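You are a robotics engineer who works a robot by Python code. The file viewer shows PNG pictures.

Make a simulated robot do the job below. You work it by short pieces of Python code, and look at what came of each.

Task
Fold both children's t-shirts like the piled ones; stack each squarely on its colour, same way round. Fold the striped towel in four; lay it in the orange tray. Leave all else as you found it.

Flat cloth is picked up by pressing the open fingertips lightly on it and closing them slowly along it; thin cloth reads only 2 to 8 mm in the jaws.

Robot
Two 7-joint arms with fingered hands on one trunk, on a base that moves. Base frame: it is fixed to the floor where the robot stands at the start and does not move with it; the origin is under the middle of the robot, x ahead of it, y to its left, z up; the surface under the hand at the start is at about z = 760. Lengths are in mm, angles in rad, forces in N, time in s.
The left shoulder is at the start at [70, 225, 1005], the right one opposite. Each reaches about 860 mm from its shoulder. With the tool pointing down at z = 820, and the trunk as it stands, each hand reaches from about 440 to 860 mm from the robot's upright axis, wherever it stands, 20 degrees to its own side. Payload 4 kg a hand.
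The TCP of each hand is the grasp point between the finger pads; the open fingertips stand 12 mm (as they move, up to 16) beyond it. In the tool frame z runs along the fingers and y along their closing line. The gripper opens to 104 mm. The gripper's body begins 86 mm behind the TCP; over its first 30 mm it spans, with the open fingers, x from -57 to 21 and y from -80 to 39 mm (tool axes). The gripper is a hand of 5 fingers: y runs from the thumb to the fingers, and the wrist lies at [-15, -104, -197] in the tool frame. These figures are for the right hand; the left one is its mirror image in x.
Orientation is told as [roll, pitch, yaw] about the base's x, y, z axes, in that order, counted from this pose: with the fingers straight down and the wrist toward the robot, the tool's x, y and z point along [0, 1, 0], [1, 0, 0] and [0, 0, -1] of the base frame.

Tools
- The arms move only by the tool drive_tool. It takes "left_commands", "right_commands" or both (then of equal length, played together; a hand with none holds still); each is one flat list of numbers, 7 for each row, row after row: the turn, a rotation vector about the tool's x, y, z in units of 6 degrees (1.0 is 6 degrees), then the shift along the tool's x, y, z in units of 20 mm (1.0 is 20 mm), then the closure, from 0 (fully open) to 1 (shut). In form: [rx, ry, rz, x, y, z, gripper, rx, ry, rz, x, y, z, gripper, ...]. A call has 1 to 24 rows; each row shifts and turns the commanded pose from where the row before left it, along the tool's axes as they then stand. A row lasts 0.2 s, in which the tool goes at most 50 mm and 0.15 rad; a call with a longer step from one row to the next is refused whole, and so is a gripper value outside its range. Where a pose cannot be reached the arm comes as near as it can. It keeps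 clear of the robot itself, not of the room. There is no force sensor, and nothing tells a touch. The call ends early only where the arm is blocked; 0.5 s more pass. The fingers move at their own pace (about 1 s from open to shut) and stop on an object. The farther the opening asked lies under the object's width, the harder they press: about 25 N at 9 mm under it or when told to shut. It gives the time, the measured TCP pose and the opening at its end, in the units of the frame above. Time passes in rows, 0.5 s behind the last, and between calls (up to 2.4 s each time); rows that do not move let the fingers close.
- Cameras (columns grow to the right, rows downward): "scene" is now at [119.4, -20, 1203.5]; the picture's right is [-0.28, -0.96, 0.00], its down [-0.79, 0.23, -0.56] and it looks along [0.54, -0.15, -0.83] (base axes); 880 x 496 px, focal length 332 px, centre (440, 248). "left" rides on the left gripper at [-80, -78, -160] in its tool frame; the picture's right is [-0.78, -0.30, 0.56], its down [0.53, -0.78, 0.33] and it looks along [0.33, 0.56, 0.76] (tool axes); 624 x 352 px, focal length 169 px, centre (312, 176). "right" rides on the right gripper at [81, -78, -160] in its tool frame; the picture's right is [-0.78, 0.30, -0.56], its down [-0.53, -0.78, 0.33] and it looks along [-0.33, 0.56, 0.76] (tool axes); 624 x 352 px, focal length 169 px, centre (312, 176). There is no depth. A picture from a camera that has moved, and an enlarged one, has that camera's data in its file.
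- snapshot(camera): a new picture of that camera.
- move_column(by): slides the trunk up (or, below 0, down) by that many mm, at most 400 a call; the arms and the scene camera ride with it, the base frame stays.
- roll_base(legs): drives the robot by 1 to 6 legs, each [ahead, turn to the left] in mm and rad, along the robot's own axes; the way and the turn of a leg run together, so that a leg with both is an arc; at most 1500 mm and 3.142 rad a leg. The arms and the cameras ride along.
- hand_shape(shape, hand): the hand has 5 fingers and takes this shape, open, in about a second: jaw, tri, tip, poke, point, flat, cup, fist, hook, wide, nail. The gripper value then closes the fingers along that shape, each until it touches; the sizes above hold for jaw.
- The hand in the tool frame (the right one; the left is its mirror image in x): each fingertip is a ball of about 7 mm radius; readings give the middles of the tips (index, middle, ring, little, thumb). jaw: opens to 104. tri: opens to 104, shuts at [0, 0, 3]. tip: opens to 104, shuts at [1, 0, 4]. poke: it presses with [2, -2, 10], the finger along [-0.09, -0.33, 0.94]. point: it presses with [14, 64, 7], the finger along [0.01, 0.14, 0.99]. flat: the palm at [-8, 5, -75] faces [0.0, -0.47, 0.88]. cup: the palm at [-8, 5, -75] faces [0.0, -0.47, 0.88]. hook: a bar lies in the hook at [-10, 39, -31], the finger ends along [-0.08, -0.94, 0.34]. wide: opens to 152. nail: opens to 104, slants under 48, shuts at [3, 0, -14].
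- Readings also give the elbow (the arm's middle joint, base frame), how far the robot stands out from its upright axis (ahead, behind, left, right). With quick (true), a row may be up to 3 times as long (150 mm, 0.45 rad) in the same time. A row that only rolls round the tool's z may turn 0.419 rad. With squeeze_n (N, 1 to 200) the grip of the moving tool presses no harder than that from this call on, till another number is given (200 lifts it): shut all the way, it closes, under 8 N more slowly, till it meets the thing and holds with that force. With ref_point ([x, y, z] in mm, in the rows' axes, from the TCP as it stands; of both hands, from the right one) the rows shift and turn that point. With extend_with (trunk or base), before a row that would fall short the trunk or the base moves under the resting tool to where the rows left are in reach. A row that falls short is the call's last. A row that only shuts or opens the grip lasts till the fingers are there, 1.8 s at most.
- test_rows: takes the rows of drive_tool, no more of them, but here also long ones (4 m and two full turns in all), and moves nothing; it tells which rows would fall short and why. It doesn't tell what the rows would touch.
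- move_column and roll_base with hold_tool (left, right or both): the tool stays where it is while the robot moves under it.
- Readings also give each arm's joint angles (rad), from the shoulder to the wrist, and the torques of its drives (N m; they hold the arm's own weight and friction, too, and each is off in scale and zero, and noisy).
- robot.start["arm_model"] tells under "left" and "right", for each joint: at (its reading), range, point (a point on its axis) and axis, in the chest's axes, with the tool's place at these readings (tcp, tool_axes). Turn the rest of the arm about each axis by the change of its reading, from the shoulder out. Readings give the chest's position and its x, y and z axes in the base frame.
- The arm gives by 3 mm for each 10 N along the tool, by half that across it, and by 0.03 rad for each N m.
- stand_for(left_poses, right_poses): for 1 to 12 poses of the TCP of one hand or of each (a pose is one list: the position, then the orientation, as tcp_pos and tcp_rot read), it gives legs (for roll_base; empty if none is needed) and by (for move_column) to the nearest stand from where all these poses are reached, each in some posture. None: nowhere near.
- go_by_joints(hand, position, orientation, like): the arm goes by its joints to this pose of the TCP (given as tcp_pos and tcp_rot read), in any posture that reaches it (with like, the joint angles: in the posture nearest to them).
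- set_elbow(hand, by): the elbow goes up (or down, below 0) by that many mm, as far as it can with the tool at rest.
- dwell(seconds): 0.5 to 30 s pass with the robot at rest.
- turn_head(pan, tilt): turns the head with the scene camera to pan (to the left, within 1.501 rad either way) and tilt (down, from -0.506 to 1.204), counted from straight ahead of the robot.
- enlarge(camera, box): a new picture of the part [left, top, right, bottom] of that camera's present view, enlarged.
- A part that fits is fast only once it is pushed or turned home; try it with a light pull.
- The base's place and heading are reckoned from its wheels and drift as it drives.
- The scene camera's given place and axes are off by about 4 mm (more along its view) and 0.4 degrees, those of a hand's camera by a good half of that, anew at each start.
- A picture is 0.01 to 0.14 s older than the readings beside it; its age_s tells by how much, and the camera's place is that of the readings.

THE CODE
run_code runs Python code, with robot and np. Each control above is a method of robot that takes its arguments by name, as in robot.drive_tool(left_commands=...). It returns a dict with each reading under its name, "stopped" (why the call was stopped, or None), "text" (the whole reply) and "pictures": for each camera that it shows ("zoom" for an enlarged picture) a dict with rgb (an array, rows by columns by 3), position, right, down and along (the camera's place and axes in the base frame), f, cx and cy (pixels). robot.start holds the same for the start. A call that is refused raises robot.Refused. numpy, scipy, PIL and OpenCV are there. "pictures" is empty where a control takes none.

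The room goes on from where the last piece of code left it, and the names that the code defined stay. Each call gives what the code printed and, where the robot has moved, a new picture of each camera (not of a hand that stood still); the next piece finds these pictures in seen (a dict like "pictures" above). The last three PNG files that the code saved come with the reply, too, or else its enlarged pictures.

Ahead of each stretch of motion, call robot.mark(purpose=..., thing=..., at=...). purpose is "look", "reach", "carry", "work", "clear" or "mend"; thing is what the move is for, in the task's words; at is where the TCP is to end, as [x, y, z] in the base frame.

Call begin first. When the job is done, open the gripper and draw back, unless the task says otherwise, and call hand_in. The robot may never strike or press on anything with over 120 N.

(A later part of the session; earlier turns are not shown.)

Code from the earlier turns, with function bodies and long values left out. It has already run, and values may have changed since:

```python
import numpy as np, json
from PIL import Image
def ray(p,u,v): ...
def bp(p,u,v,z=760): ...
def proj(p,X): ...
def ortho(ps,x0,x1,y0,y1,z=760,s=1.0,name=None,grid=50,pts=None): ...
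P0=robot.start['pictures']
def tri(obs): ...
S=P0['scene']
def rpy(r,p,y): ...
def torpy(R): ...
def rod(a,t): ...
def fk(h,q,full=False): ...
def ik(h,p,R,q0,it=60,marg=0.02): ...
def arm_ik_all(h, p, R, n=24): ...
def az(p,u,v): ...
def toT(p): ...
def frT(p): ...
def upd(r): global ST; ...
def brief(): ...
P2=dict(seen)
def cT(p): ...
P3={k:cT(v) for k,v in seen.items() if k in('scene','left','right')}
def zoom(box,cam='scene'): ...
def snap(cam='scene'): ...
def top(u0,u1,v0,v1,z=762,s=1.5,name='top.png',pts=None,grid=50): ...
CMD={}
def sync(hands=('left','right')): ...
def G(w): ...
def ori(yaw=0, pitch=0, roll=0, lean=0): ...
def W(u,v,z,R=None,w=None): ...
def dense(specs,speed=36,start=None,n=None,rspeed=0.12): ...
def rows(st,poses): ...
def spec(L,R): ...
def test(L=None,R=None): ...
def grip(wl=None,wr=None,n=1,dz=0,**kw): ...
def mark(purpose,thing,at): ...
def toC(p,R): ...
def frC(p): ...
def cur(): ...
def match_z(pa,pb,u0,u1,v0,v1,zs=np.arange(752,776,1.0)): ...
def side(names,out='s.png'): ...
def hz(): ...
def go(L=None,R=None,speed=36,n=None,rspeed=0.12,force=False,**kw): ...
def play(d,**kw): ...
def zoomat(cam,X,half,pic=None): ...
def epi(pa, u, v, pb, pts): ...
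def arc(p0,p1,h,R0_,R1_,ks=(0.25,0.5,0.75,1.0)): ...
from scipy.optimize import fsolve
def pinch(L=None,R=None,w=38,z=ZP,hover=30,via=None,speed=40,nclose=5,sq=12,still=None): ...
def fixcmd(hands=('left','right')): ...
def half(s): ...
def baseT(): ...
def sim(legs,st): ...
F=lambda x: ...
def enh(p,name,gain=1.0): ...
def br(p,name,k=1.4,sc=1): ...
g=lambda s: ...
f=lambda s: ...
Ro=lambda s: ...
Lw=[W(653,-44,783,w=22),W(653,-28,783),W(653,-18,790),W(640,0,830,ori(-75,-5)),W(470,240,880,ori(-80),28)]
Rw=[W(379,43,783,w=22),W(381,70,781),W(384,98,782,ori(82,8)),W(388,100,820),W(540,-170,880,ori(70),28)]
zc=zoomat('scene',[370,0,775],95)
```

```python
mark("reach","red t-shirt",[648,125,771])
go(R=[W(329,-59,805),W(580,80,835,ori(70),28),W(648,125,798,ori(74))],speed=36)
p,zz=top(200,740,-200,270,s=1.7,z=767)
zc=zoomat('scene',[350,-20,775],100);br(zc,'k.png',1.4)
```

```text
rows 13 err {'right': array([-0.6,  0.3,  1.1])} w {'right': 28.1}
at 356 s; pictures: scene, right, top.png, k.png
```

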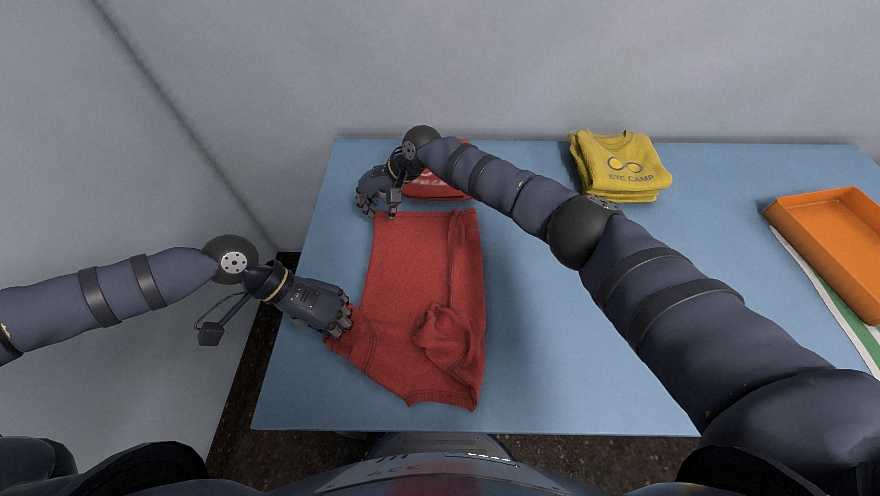

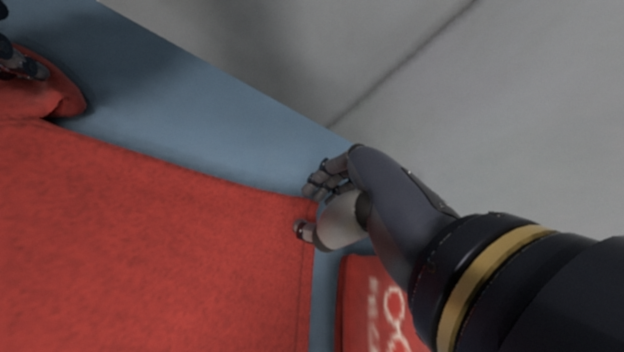

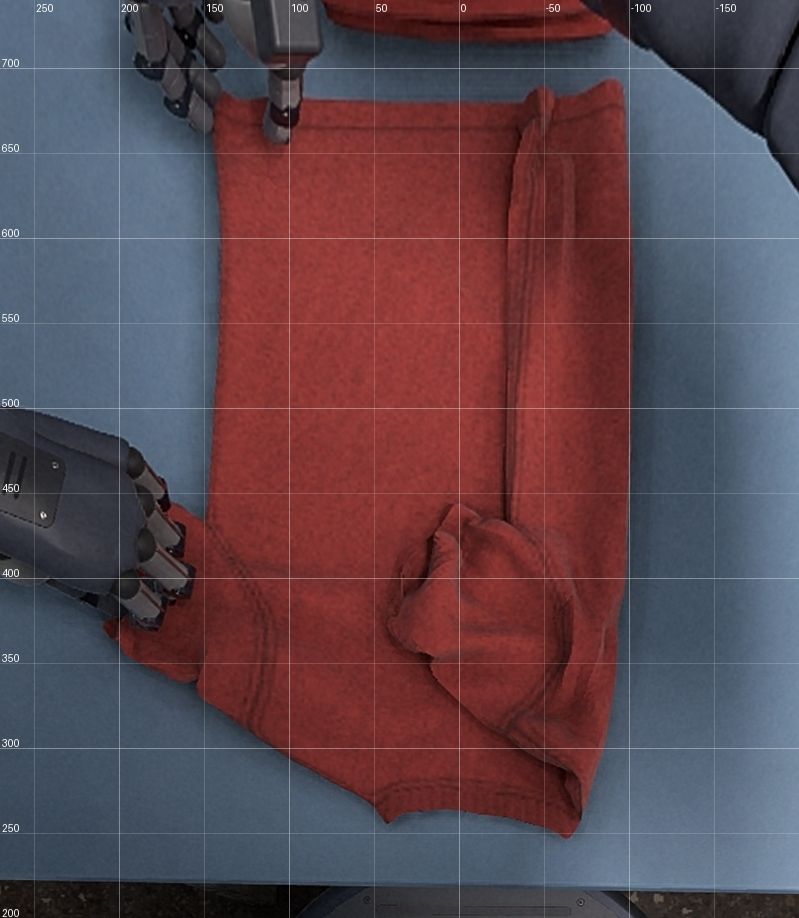

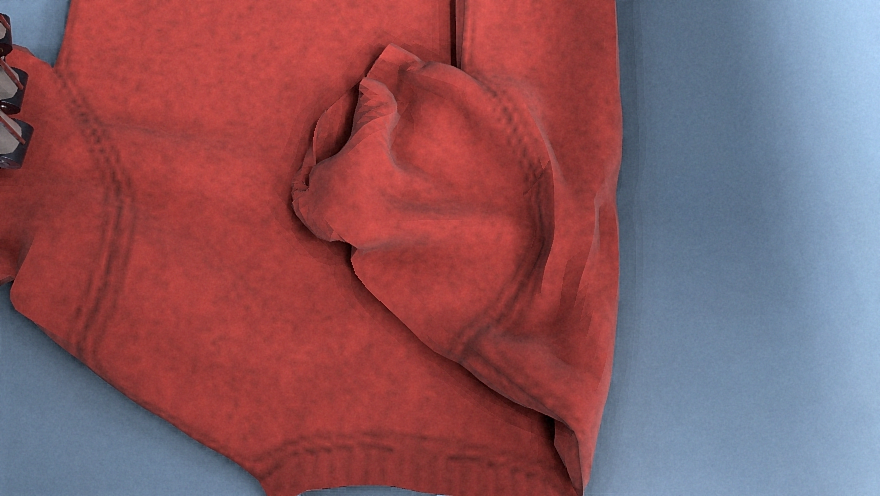

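```python
pinch(R=(648,125,ori(74),770.5),w=28,hover=12,still={'right':'thumb'},sq=12)
Lw=arc(CMD['left']['p'],[378,-52,796],92,CMD['left']['R'],ori(-82,20))
Rw=arc(CMD['right']['p'],[647,23,782],30,CMD['right']['R'],ori(82,-20))
mark("work","red t-shirt",[378,-52,796])
go(Lw,Rw,speed=28)
p,zz=top(200,740,-200,270,s=1.7,z=767);hz()
```

```text
rows 9 err {'right': array([-0.7,  0. ,  1.2])} w {'right': 11.8}
rows 13 err {'left': array([-0.2,  0.6, -0.2]), 'right': array([-0. ,  0.3,  0.4])} w {'left': 2.9, 'right': 8.7}
at 361 s; pictures: scene, right, left, top.png, hz.png
```

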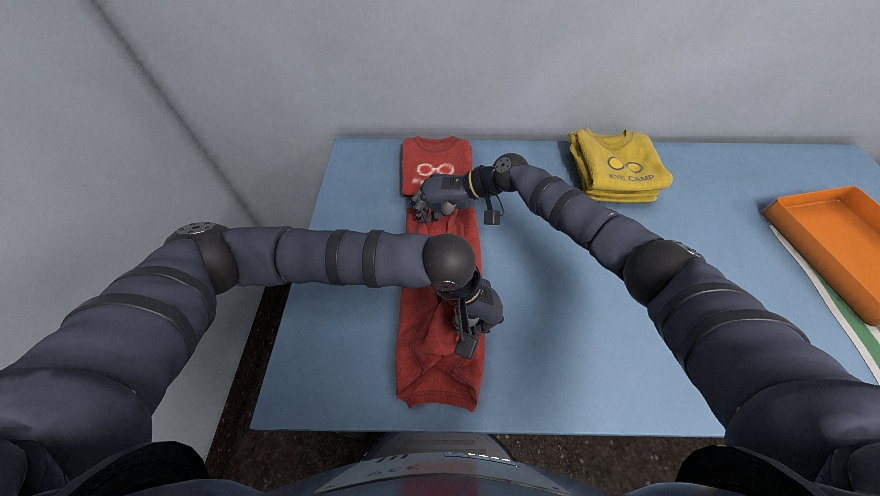

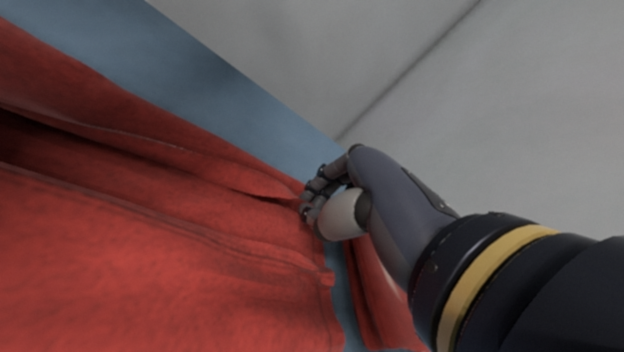

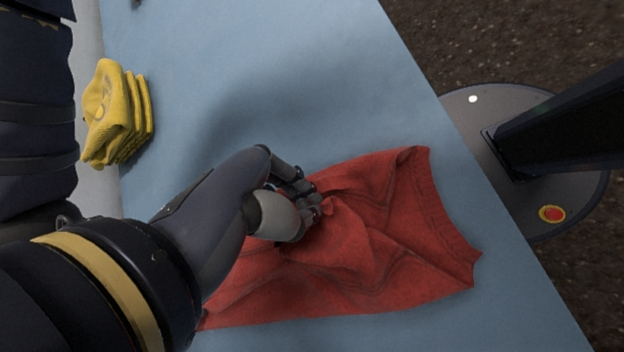

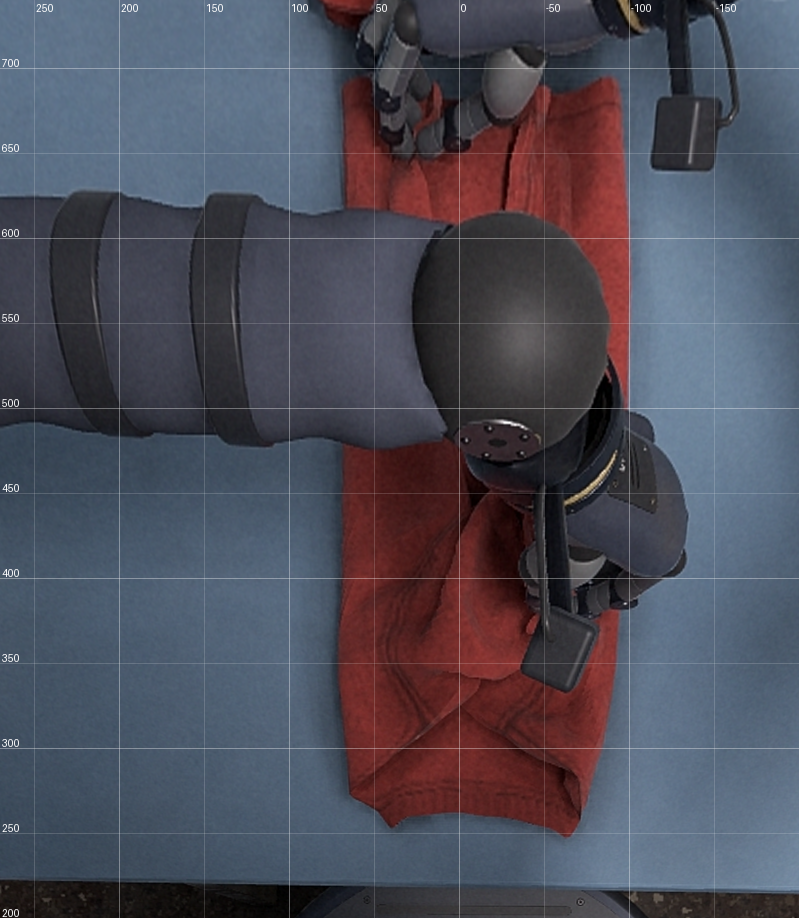

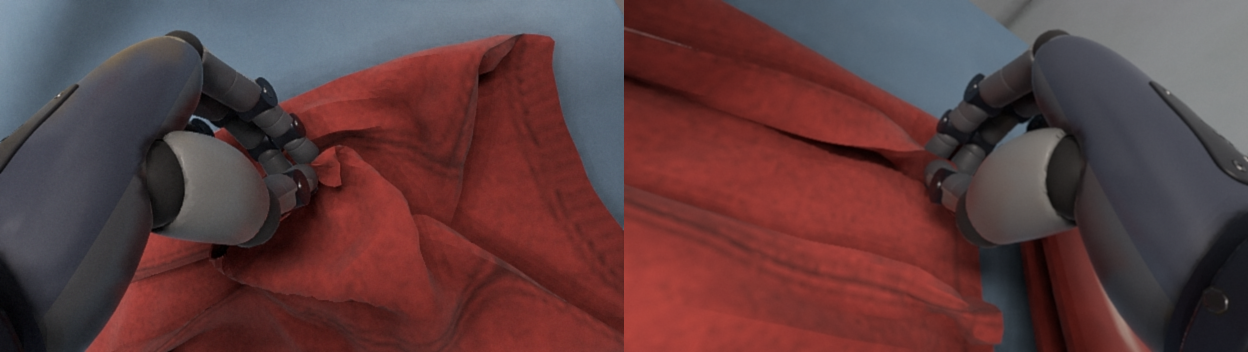

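```python
brief()
mark("clear","red t-shirt",[480,170,880])
Lw=[W(378,-56,792,w=22),W(379,-78,792),W(380,-90,800,ori(-82,10)),W(384,-90,835)]
Rw=[W(647,21,783,w=22),W(647,8,784),W(647,0,792),W(635,-20,832,ori(75,-5))]
go(Lw,Rw,speed=22)
go([W(470,170,885,ori(-75),30)],[W(500,-200,885,ori(70),30)],speed=42)
p,zz=top(200,740,-170,150,s=1.7,z=769)
zc=zoomat('scene',[350,-15,775],110);br(zc,'k.png',1.4)
```

```text
left T [377.8 -51.4 795.8] rpyT [ 0.005  0.344 -1.43 ] w 2.9 elbowT [ 393.  293. 1013.] q [1.037, 0.3, -1.566, 1.953, 0.972, -1.323, 0.22]
right T [647.   23.3 782.4] rpyT [-0.002 -0.347  1.429] w 8.7 elbowT [ 381. -305.  995.] q [0.949, 0.265, -1.152, 0.963, 1.894, -0.853, -1.257]
t 361.2 base [47.1, -0.9, 0.145] chest [45.6, -2.2, 1176.0] head [0.002, 0.977]
rows 7 err {'left': array([-0.3,  0.7, -0.4]), 'right': array([-0.2, -0.1,  0.1])} w {'left': 23.8, 'right': 21.7}
rows 8 err {'left': array([-0.5,  0.3, -0.4]), 'right': array([-0.5,  0.2,  0.1])} w {'left': 31.2, 'right': 29.1}
at 365 s; pictures: scene, right, left, top.png, k.png
```

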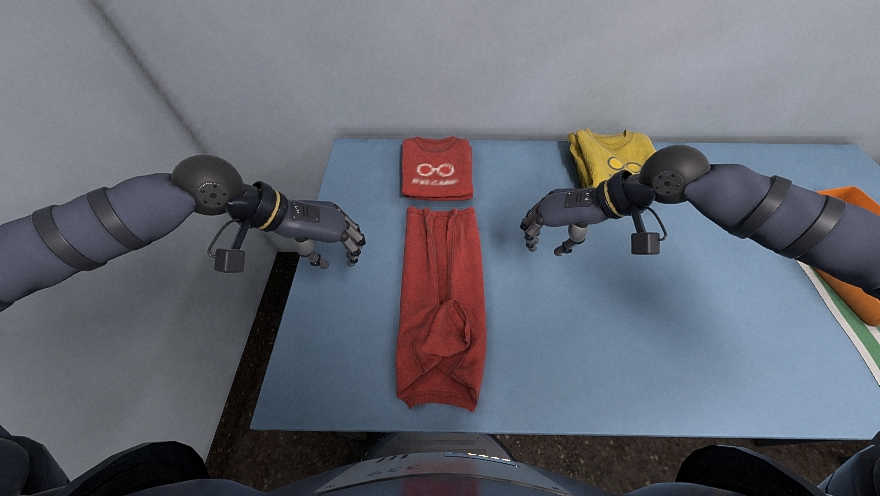

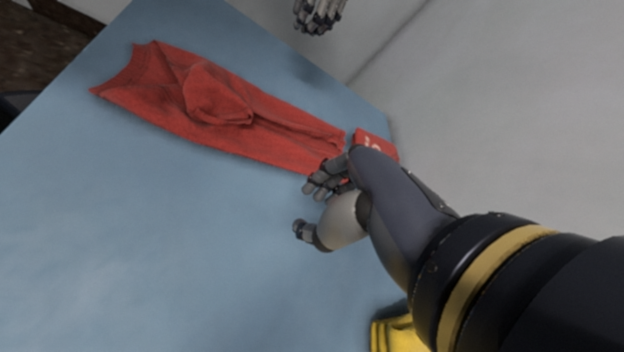

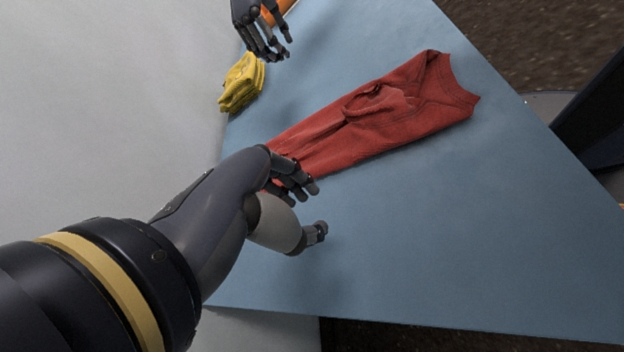

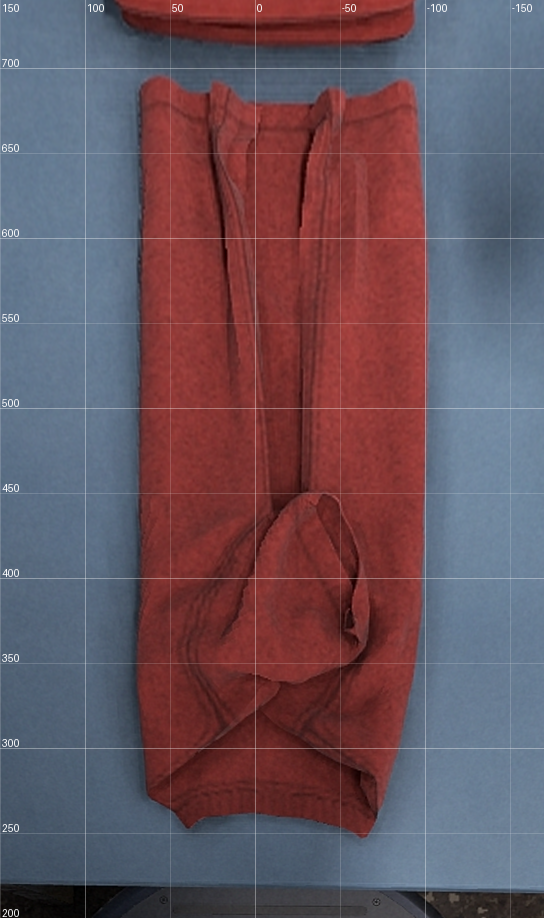

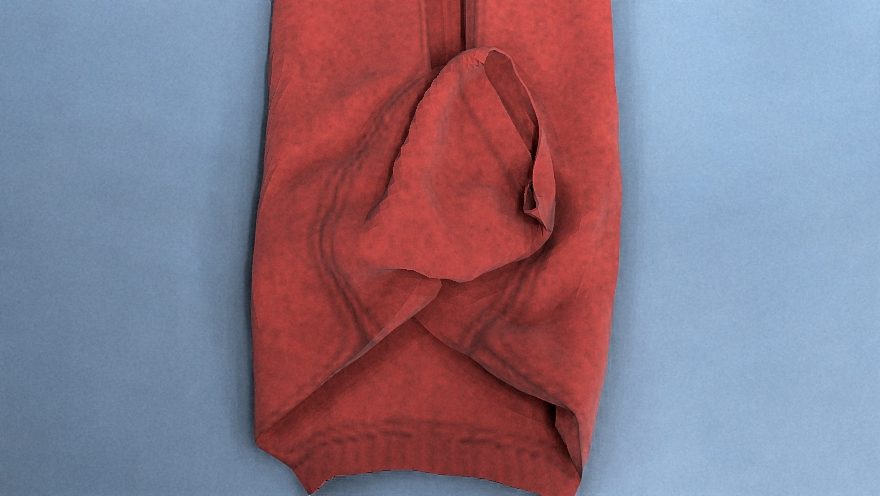

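```python
br(P3['scene'],'k.png',2.2)
I=Image.open('k.png').crop((100,370,560,470)).resize((1380,300),Image.LANCZOS);I.save('k.png')
ims=[np.clip(P2[k]['rgb']*2.0,0,255).astype(np.uint8) for k in('left','right')]
Image.fromarray(np.concatenate([ims[0][230:,400:],ims[1][230:,:224]],1)).resize((1344,366),Image.LANCZOS).save('k2.png')
br(P0['scene'],'k3.png',2.2);Image.open('k3.png').crop((180,390,560,496)).resize((1140,318),Image.LANCZOS).save('k3.png')
```

```text
at 365 s; pictures: k.png, k2.png, k3.png
```

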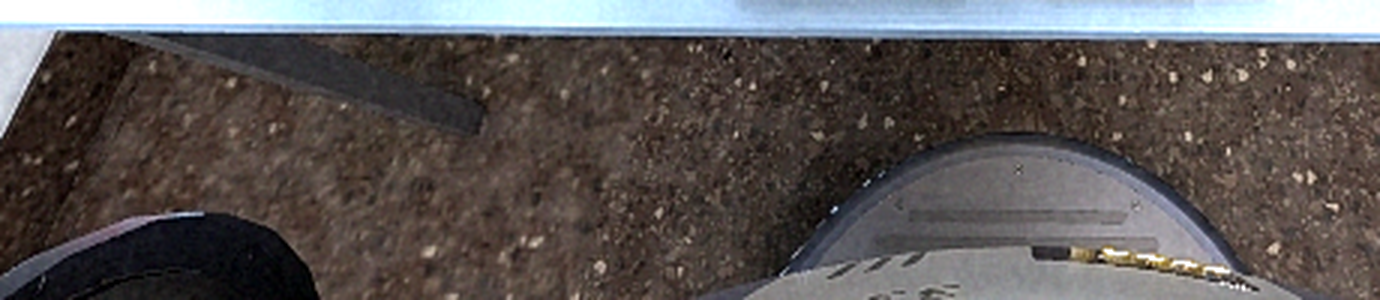

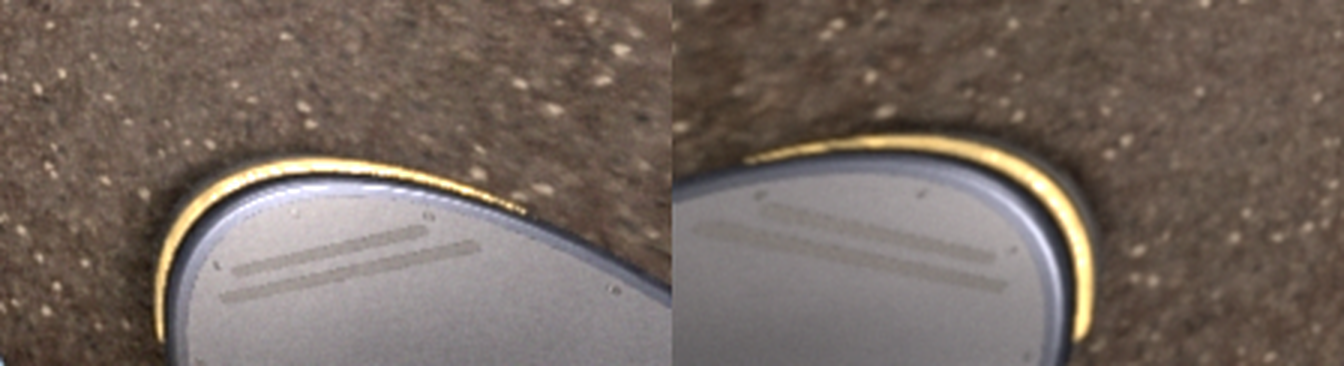

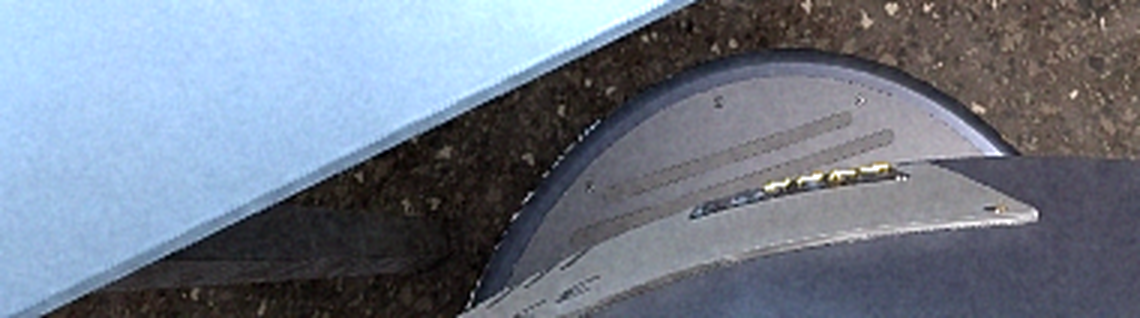

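```python
for uv in [(484,105),(476,136)]: print('leg foot',bp(P3['scene'],100+uv[0]/3,370+uv[1]/3,z=0).round())
for uv in [(425,268),(445,215)]: print('leg foot P0',bp(cT(S),180+uv[0]/3,390+uv[1]/3,z=0).round())
ptsL=[(158,320),(160,260),(200,195),(300,158),(400,166),(500,198)];ptsR=[(760,157),(900,133),(1000,155),(1075,215),(1093,300)]
for z in (40,80,120,160,200):
    Q=[bp(P2['left'],400+a/3,230+b/3,z=z)[:2] for a,b in ptsL]+[bp(P2['right'],(a-672)/3,230+b/3,z=z)[:2] for a,b in ptsR]
    r_=np.linalg.norm(np.array(Q)-[25,-422.7],axis=1);print(z,r_.round())
print('table left edge now',bp(p,252,428).round(),bp(p,333,140).round(),'front',bp(p,440,433).round())
zc=zoomat('scene',[815,-5,795],125);za=zoomat('left',[815,-5,795],125);zb=zoomat('right',[815,-5,795],125)
br(zc,'k.png',1.3);br(zb,'k2.png',1.4);br(za,'k3.png',1.4)
```

```text
leg foot [290. 257.   0.]
leg foot [255. 256.   0.]
leg foot P0 [249. 288.   0.]
leg foot P0 [285. 259.   0.]
40 [261. 252. 244. 254. 269. 283. 280. 264. 241. 238. 252.]
80 [261. 255. 250. 258. 270. 280. 276. 266. 248. 246. 257.]
120 [261. 259. 257. 264. 271. 277. 272. 268. 255. 255. 261.]
160 [262. 263. 264. 269. 273. 275. 270. 272. 262. 263. 267.]
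200 [263. 267. 270. 274. 275. 274. 269. 275. 270. 271. 272.]
table left edge now [227. 298. 760.] [954. 294. 760.] front [218. -10. 760.]
at 365 s; pictures: k.png, k2.png, k3.png
```

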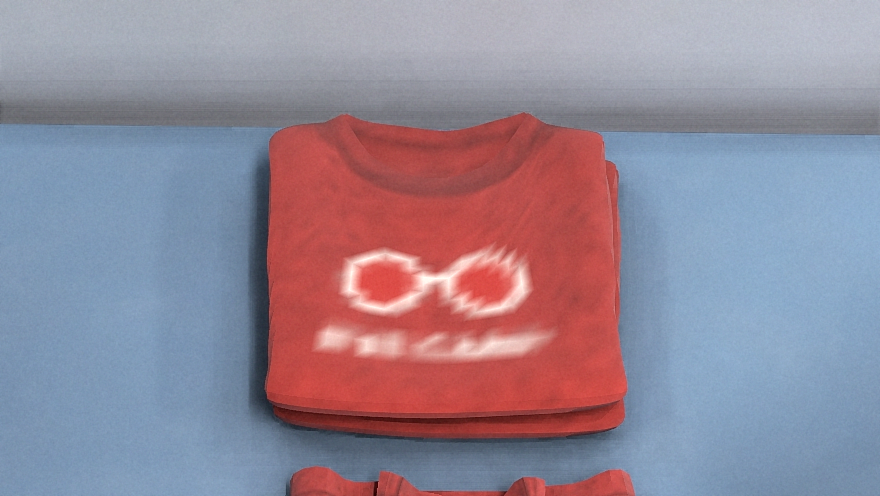

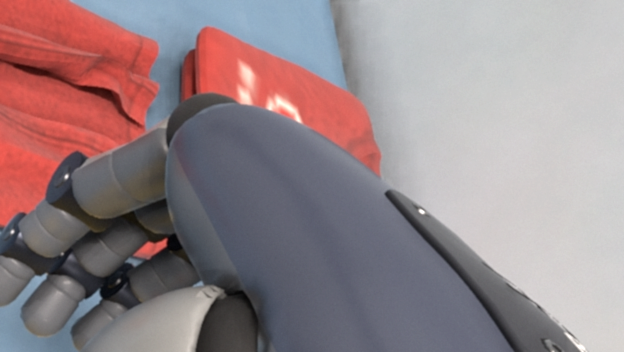

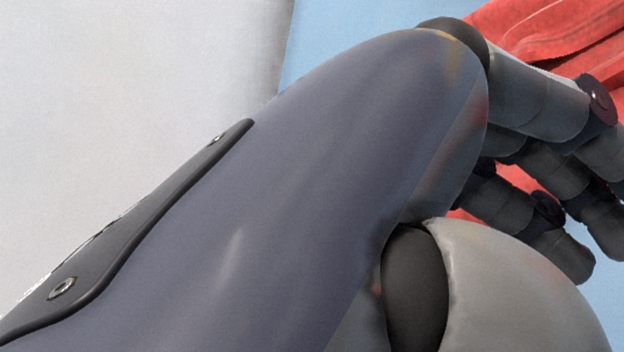

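```python
import inspect
print(baseT()); print(brief())
p=snap('scene')
top(200,980,-300,300,762,1.5)
```

```text
[ 4.64206737e+01 -8.02128734e+00 -7.00000000e-03]
left T [469.5 170.3 884.6] rpyT [ 0.003  0.    -1.313] w 31.2 elbowT [ 252.  508. 1102.] q [1.018, 1.145, -1.237, 2.082, 1.587, -0.939, -0.506]
right T [ 499.5 -199.8  885.1] rpyT [ 0.    -0.002  1.225] w 29.1 elbowT [ 261. -524. 1111.] q [1.124, 1.119, -1.337, 1.99, 1.609, -0.899, -0.48]
t 365.4 base [47.1, -0.9, 0.145] chest [45.9, -2.4, 1176.6] head [0.002, 0.977]
None
at 365 s; pictures: top.png
```

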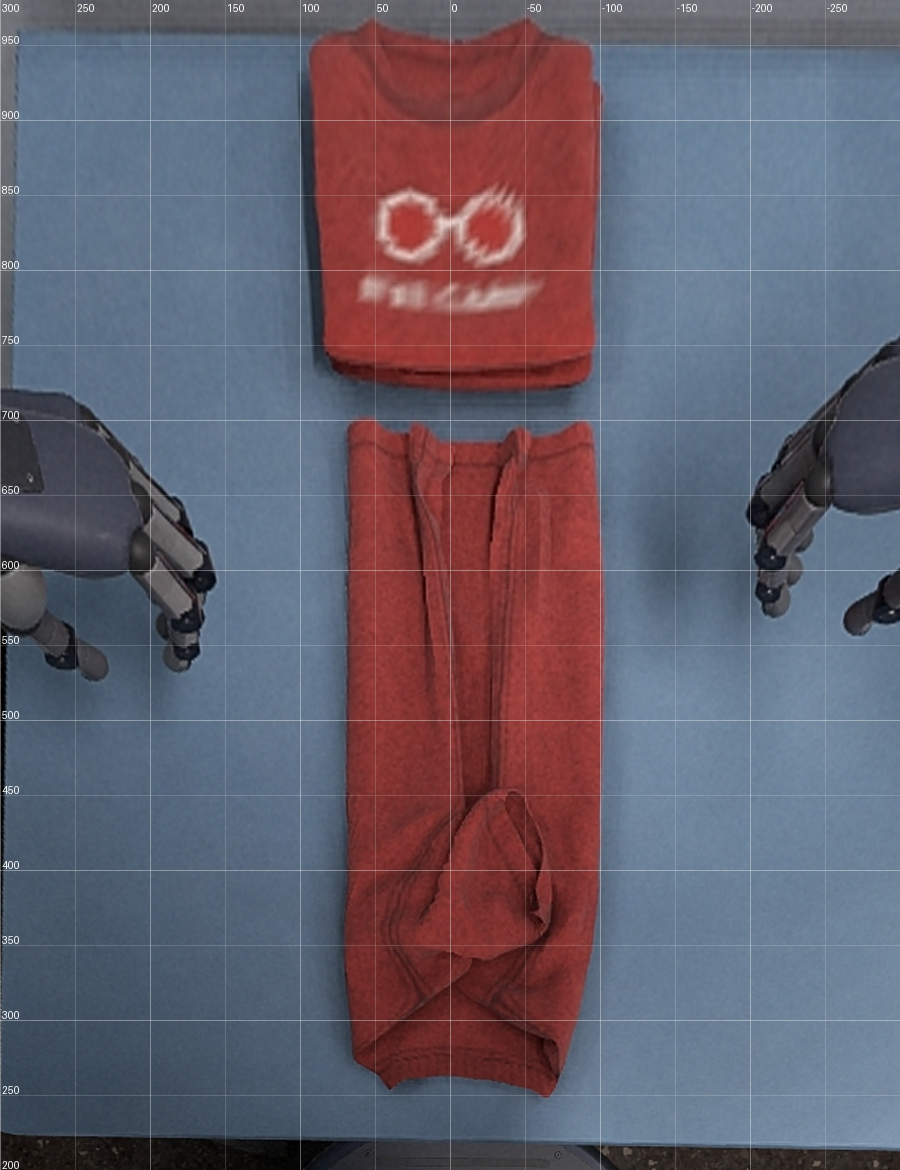

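```python
for z in (790,795,800):
    print(z,[np.round(bp(zc,*q,z)[:2]).tolist() for q in [(266,398),(627,388),(602,132),(271,135),(345,114),(526,113)]])
st=baseT()
f=lambda x:sim([[x[0],x[1]],[x[0],x[2]]],st)-np.array([220,-52,0])
x=fsolve(f,[90,-.4,.4]);print(x)
# clearance along the way
for k in np.linspace(0,1,6):
    a=sim([[x[0]*k,x[1]*k]],st);b=sim([[x[0],x[1]],[x[0]*k,x[2]*k]],st)
    for s_ in (a,b):
        cu=np.clip(s_[0],255,290)
        col=[(s_[0]+np.cos(s_[2])*(-41)-np.sin(s_[2])*y) for y in (-40,40)]
        print(np.round(s_,2),round(np.hypot(cu-s_[0],250-s_[1])),np.round(col))
```

```text
790 [[720.0, 79.0], [726.0, -93.0], [915.0, -91.0], [913.0, 88.0], [930.0, 49.0], [931.0, -50.0]]
795 [[715.0, 79.0], [721.0, -92.0], [908.0, -90.0], [906.0, 88.0], [924.0, 49.0], [924.0, -49.0]]
800 [[710.0, 78.0], [716.0, -91.0], [902.0, -89.0], [900.0, 87.0], [917.0, 48.0], [918.0, -49.0]]
[90.43152655 -0.4857836   0.4927836 ]
[ 4.642e+01 -8.020e+00 -1.000e-02] 332 [5. 6.]
[133.18 -30.17  -0.49] 306 [ 78. 116.]
[64.47 -9.03 -0.1 ] 322 [20. 28.]
[149.51 -37.92  -0.39] 307 [ 96. 127.]
[ 82.34 -11.78  -0.2 ] 314 [34. 50.]
[166.53 -44.04  -0.3 ] 307 [116. 139.]
[ 99.86 -16.25  -0.3 ] 308 [49. 72.]
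[184.06 -48.45  -0.2 ] 307 [136. 152.]
[116.86 -22.4   -0.4 ] 305 [64. 94.]
[ 2.0194e+02 -5.1110e+01 -1.0000e-01] 306 [157. 165.]
[133.18 -30.17  -0.49] 306 [ 78. 116.]
[220. -52.   0.] 304 [179. 179.]
at 365 s; pictures: none, as the robot has not moved
```

```python
st=baseT()
f=lambda x:sim([[x[0],x[1]],[x[0],x[2]]],st)-np.array([220,-47,0.06])
x=fsolve(f,[90,-.4,.4]);print(x)
mark('reach','red t-shirt',[640,-15,885])
r=robot.roll_base(legs=[[float(x[0]),float(x[1])],[float(x[0]),float(x[2])]]);upd(r);print(r['stopped'])
print(baseT());brief()
```

```text
[89.88148331 -0.46124188  0.52824188]
None
[ 2.19017824e+02 -5.02419441e+01  5.50000000e-02]
left T [634.4 153.4 884.4] rpyT [ 0.002 -0.003 -1.246] w 31.4 elbowT [ 396.  478. 1101.] q [1.014, 1.147, -1.236, 2.082, 1.585, -0.934, -0.501]
right T [ 685.8 -214.4  884.9] rpyT [ 0.    -0.004  1.284] w 29.1 elbowT [ 466. -551. 1111.] q [1.122, 1.119, -1.335, 1.99, 1.609, -0.899, -0.482]
t 369.2 base [224.1, -16.5, 0.207] chest [226.1, -16.9, 1176.6] head [0.002, 0.977]
at 369 s; pictures: scene, right, left
```

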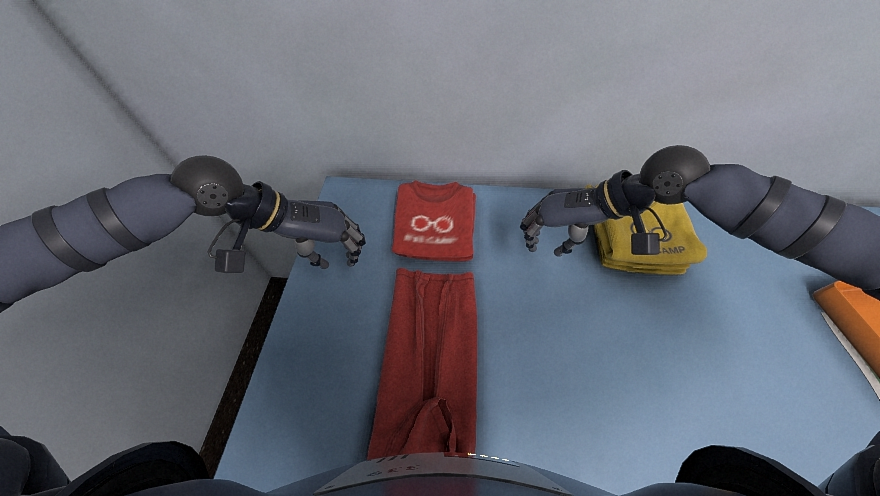

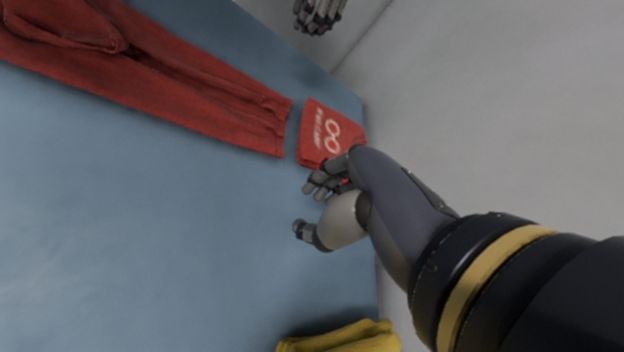

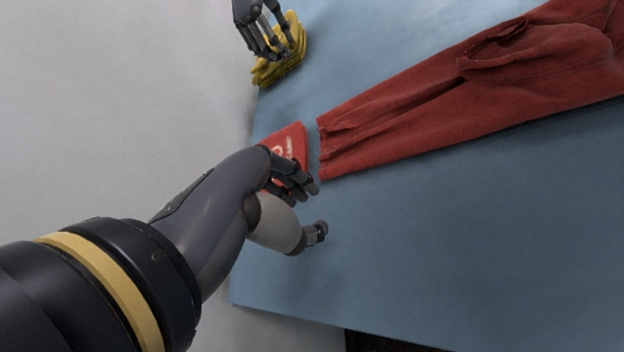

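```python
r=robot.dwell(seconds=0.5);upd(r);sync();print(baseT());brief()
p,zz=top(500,980,-200,200,765,2.2)
zc2=zoomat('scene',[815,-5,795],125)
```

```text
[ 2.18918977e+02 -5.02268026e+01  5.50000000e-02]
left T [634.4 153.4 884.3] rpyT [ 0.002 -0.003 -1.248] w 31.4 elbowT [ 396.  478. 1101.] q [1.014, 1.147, -1.236, 2.082, 1.585, -0.934, -0.501]
right T [ 686.1 -214.4  884.8] rpyT [ 0.    -0.004  1.283] w 29.1 elbowT [ 466. -551. 1111.] q [1.122, 1.119, -1.335, 1.99, 1.609, -0.899, -0.482]
t 369.8 base [224.0, -16.5, 0.207] chest [226.2, -16.7, 1176.6] head [0.002, 0.977]
at 370 s; pictures: scene, top.png
```

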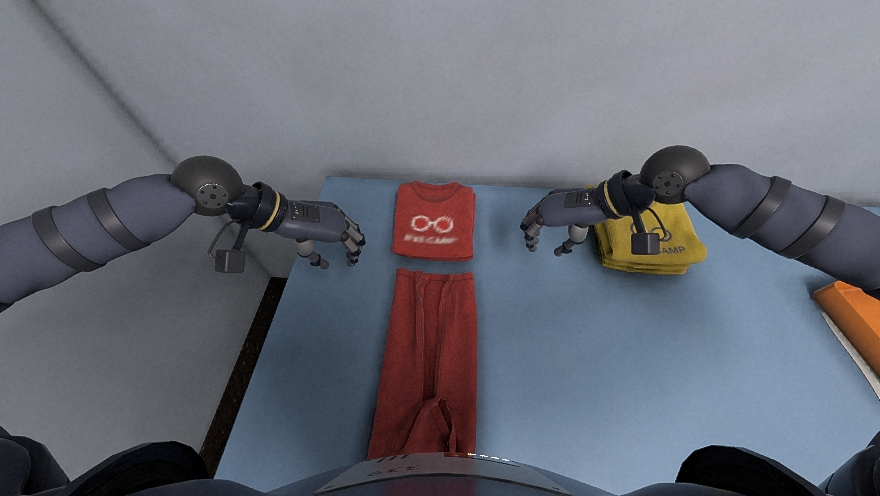

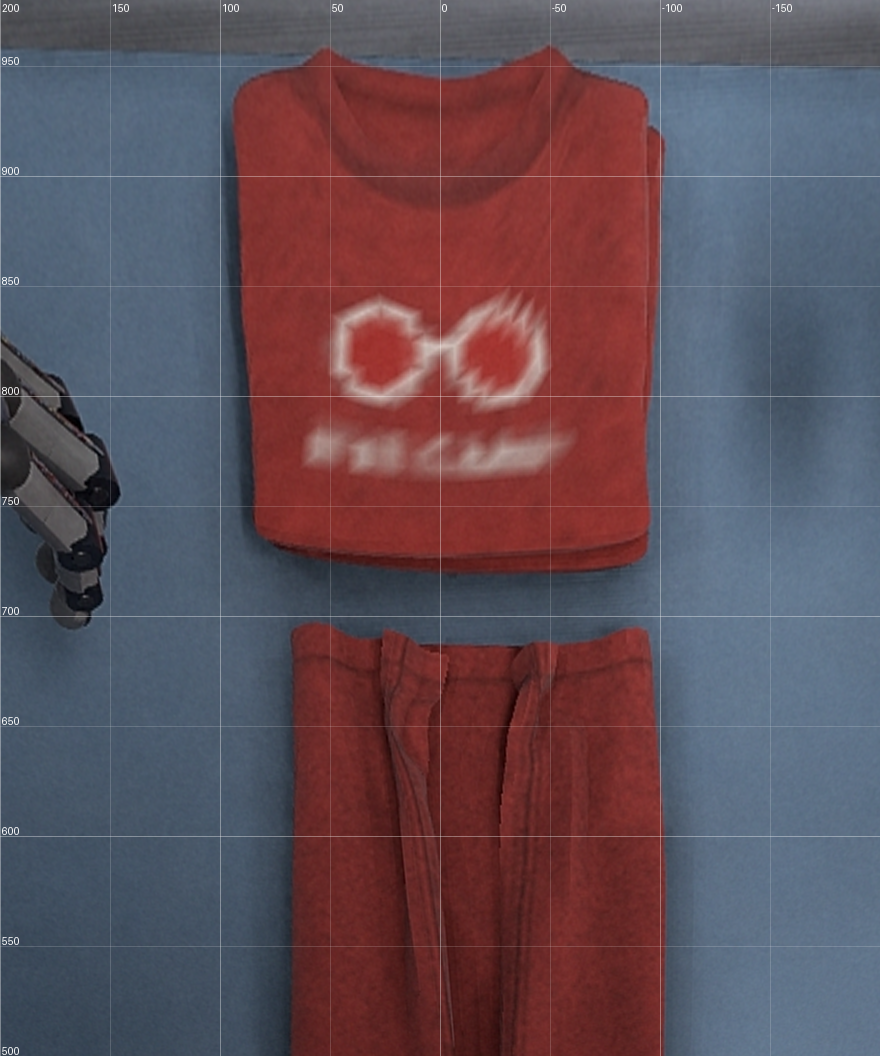

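```python
c=-5
test(L=[W(645,56,803,ori(-80,-12)),W(645,56,773),W(700,62,840),W(874,c+71,830,ori(-80,-12,0,-22)),W(874,c+71,812)],
     R=[W(645,-87,803,ori(80,-12)),W(645,-87,773),W(700,-81,840),W(874,c-71,830,ori(80,-12,0,-22)),W(874,c-71,812)])
```

```text
every row is in reach
left fingertips at the last pose, as now bent (base frame): [[855.0, 175.0, 812.0], [870.0, 181.0, 819.0], [883.0, 186.0, 828.0], [892.0, 191.0, 845.0], [850.0, 219.0, 804.0]]
right fingertips at the last pose, as now bent (base frame): [[869.0, 80.0, 812.0], [885.0, 79.0, 818.0], [900.0, 79.0, 828.0], [908.0, 76.0, 845.0], [878.0, 37.0, 804.0]]
at 370 s; pictures: scene
```

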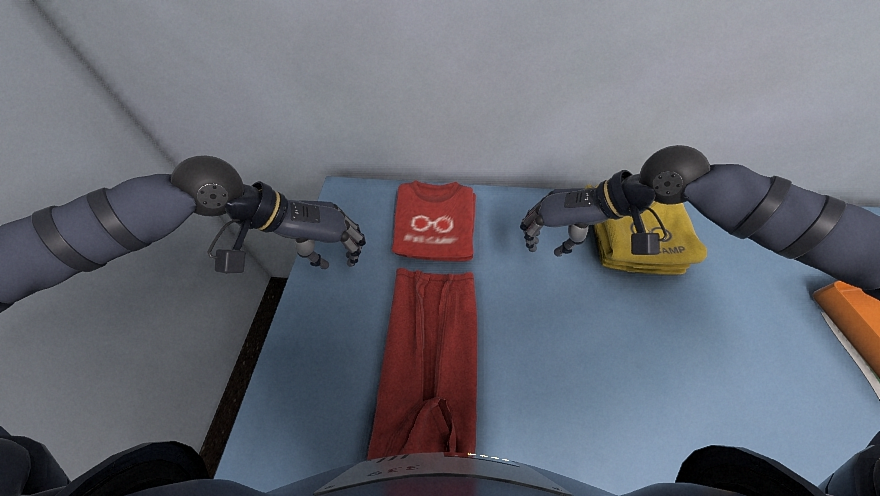

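```python
mark('reach','red t-shirt',[645,56,773])
go(L=[W(645,58,800,ori(-82,-12),28)],R=[W(645,-89,800,ori(82,-12),28)],speed=40)
brief();fixcmd()
hz()
```

```text
rows 5 err {'left': array([ 0.6, -0.2, -0.1]), 'right': array([-0.1,  0.4, -0.7])} w {'left': 29.6, 'right': 28.5}
left T [645.6  57.8 799.9] rpyT [ 0.002 -0.206 -1.43 ] w 29.6 elbowT [ 436.  428. 1028.] q [0.826, 0.876, -1.274, 1.855, 1.649, -0.74, -0.846]
right T [644.9 -88.6 799.3] rpyT [ 0.002 -0.209  1.434] w 28.5 elbowT [ 498. -500. 1039.] q [0.915, 0.867, -1.433, 1.932, 1.452, -0.586, -0.541]
t 371.2 base [224.0, -16.5, 0.207] chest [226.4, -16.5, 1176.8] head [0.002, 0.977]
at 371 s; pictures: scene, right, left, hz.png
```

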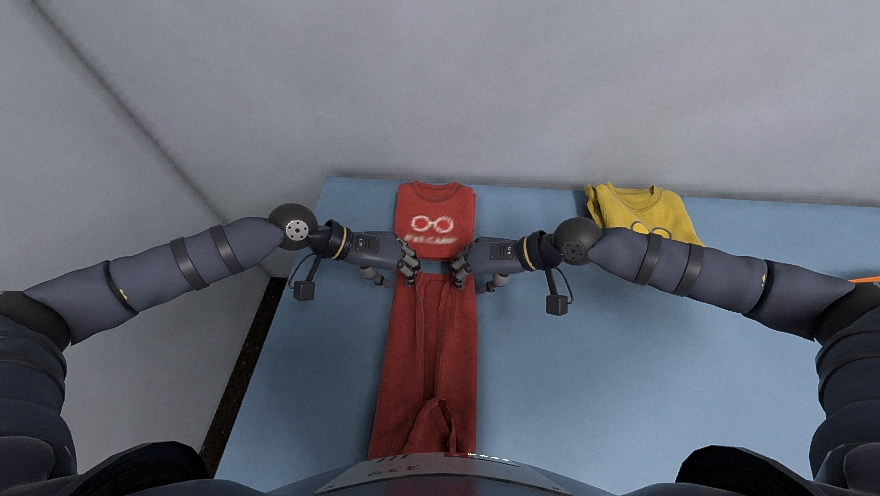

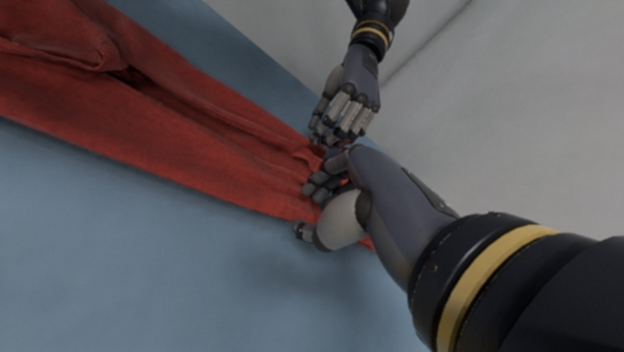

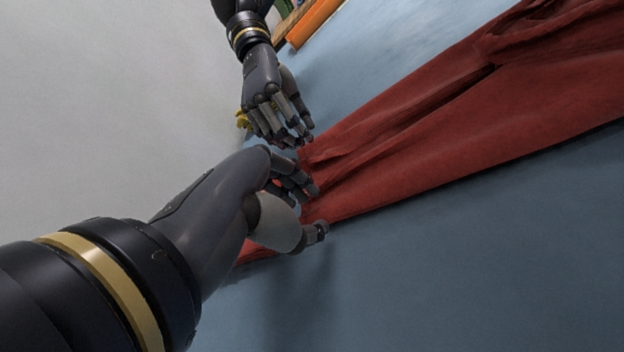

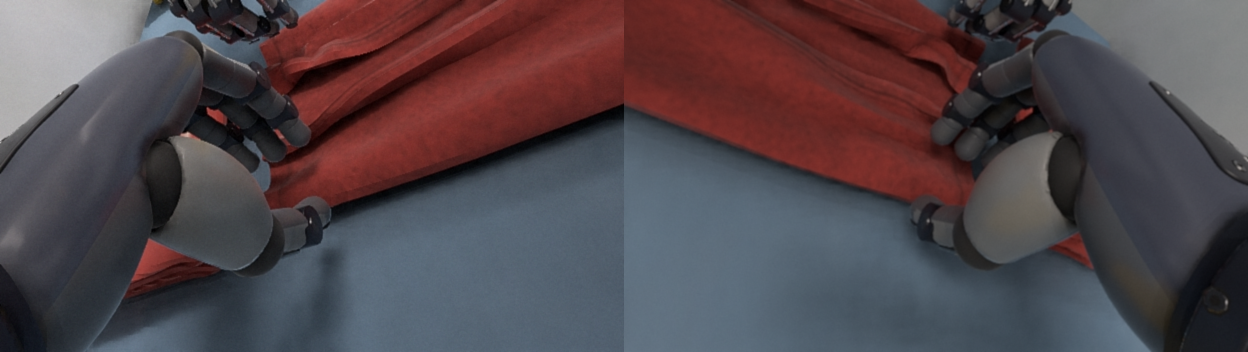

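```python
pl=snap('left');pr=snap('right')
print([np.round(bp(pl,*q,763)) for q in [(340,221),(400,197)]],[np.round(bp(pr,*q,763)) for q in [(280,218),(220,198)]])
ortho([pl],520,720,-20,140,z=764,s=3,name='a.png',grid=20)
ortho([pr],520,720,-160,0,z=764,s=3,name='b.png',grid=20)
```

```text
[array([635.,  65., 763.]), array([562.,  63., 763.])] [array([629., -95., 763.]), array([560., -98., 763.])]
at 371 s; pictures: a.png, b.png
```

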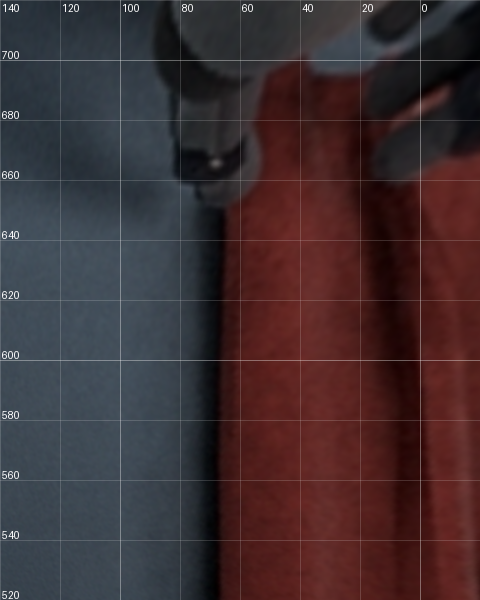

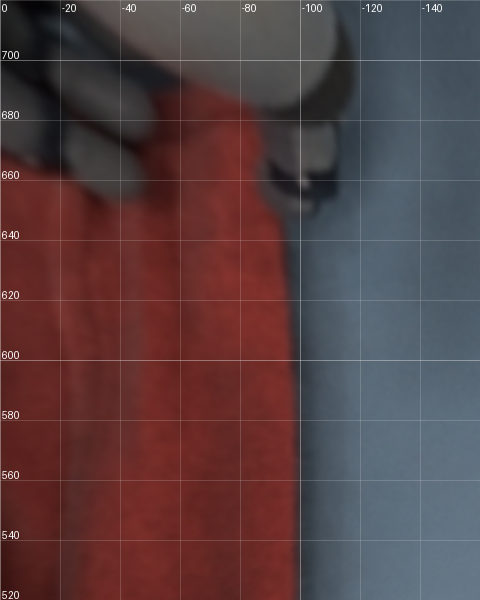

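```python
pinch(L=(646,56,ori(-82,-12)),R=(644,-84,ori(82,-12)),z=773.5,w=28,hover=16,sq=12)
brief()
mark('carry','red t-shirt',[874,-5,815])
go(L=[W(660,58,815)],R=[W(658,-82,815)],speed=20)
brief();hz()
```

```text
rows 9 err {'left': array([-0.1,  0.3,  0.5]), 'right': array([-0. , -0.2,  1.3])} w {'left': 11.2, 'right': 7.6}
left T [645.9  56.3 774. ] rpyT [ 0.002 -0.206 -1.43 ] w 11.2 elbowT [ 434.  421. 1016.] q [0.784, 0.846, -1.281, 1.799, 1.648, -0.714, -0.902]
right T [644.  -84.2 774.8] rpyT [ 0.002 -0.209  1.433] w 7.6 elbowT [ 498. -492. 1027.] q [0.874, 0.834, -1.445, 1.878, 1.442, -0.553, -0.578]
t 373.9 base [224.0, -16.5, 0.207] chest [226.2, -16.5, 1176.8] head [0.002, 0.977]
rows 4 err {'left': array([-0.1,  0.3,  0.3]), 'right': array([-0.4, -0.3,  0.9])} w {'left': 7.4, 'right': 2.5}
left T [659.9  58.3 815.3] rpyT [ 0.002 -0.206 -1.43 ] w 7.4 elbowT [ 445.  426. 1034.] q [0.874, 0.866, -1.271, 1.834, 1.684, -0.771, -0.841]
right T [657.6 -82.3 815.9] rpyT [ 0.002 -0.208  1.434] w 2.5 elbowT [ 507. -494. 1043.] q [0.948, 0.845, -1.407, 1.918, 1.477, -0.63, -0.527]
t 375.3 base [224.0, -16.5, 0.207] chest [226.3, -16.5, 1176.4] head [0.002, 0.977]
at 375 s; pictures: scene, right, left, hz.png
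```

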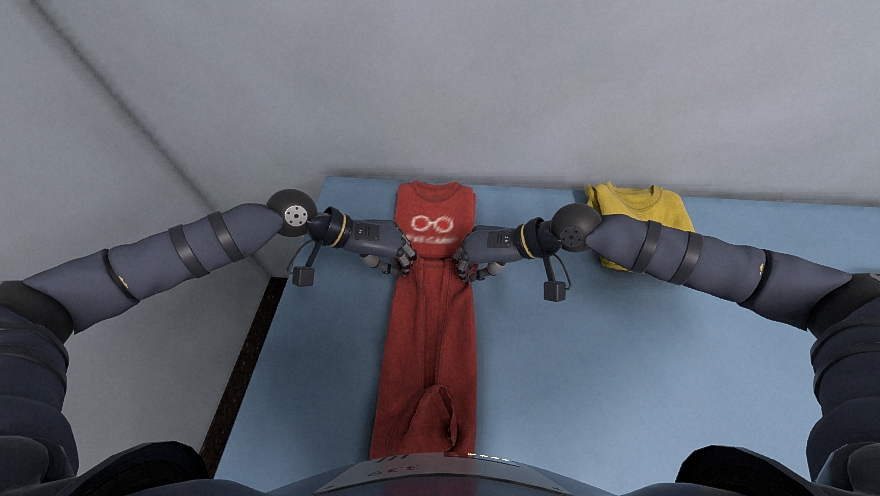

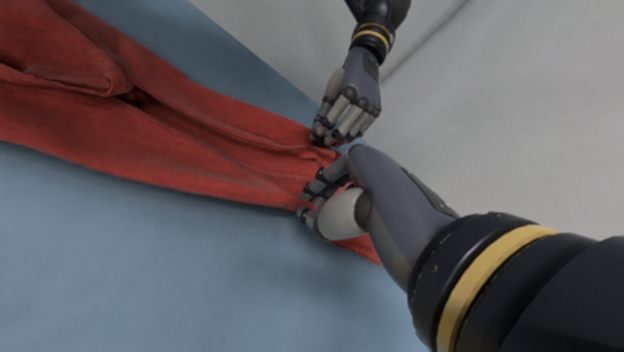

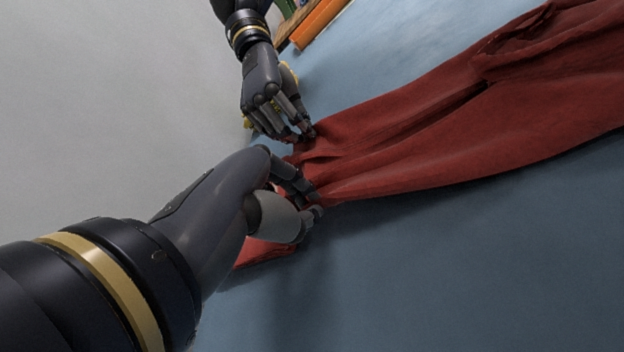

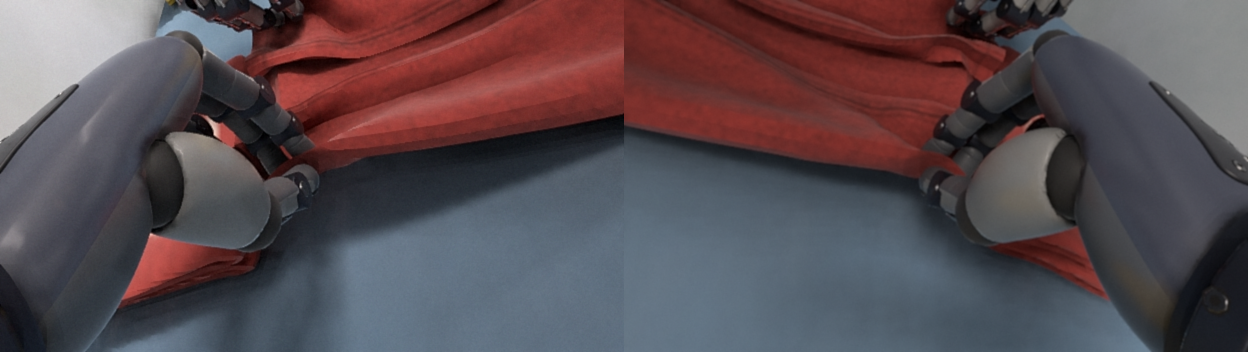

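```python
c=-5;hw=71
mark('carry','red t-shirt',[874,c,818])
go(L=[W(705,c+hw-3,862,ori(-81,-12,0,-8)),W(790,c+hw,890,ori(-80,-12,0,-16)),W(850,c+hw,866,ori(-80,-12,0,-22)),W(872,c+hw,828)],
   R=[W(704,c-hw-3,862,ori(81,-12,0,-8)),W(790,c-hw,890,ori(80,-12,0,-16)),W(850,c-hw,866,ori(80,-12,0,-22)),W(872,c-hw,828)],speed=28)
brief();hz();top(450,980,-200,200,790,1.8)
```

```text
rows 11 err {'left': array([-0.5,  0.4,  0.4]), 'right': array([-0.2,  0.2,  0.8])} w {'left': 7.4, 'right': 2.3}
left T [871.5  66.4 828.4] rpyT [ 0.394 -0.262 -1.485] w 7.4 elbowT [ 517.  341. 1014.] q [0.956, 0.522, -1.079, 1.182, 1.787, -0.775, -1.429]
right T [871.8 -75.8 828.8] rpyT [-0.386 -0.26   1.489] w 2.3 elbowT [ 561. -415. 1026.] q [1.007, 0.55, -1.232, 1.295, 1.679, -0.597, -1.161]
t 378.1 base [224.0, -16.5, 0.207] chest [226.0, -16.5, 1176.2] head [0.002, 0.977]
at 378 s; pictures: scene, right, left, hz.png, top.png
```

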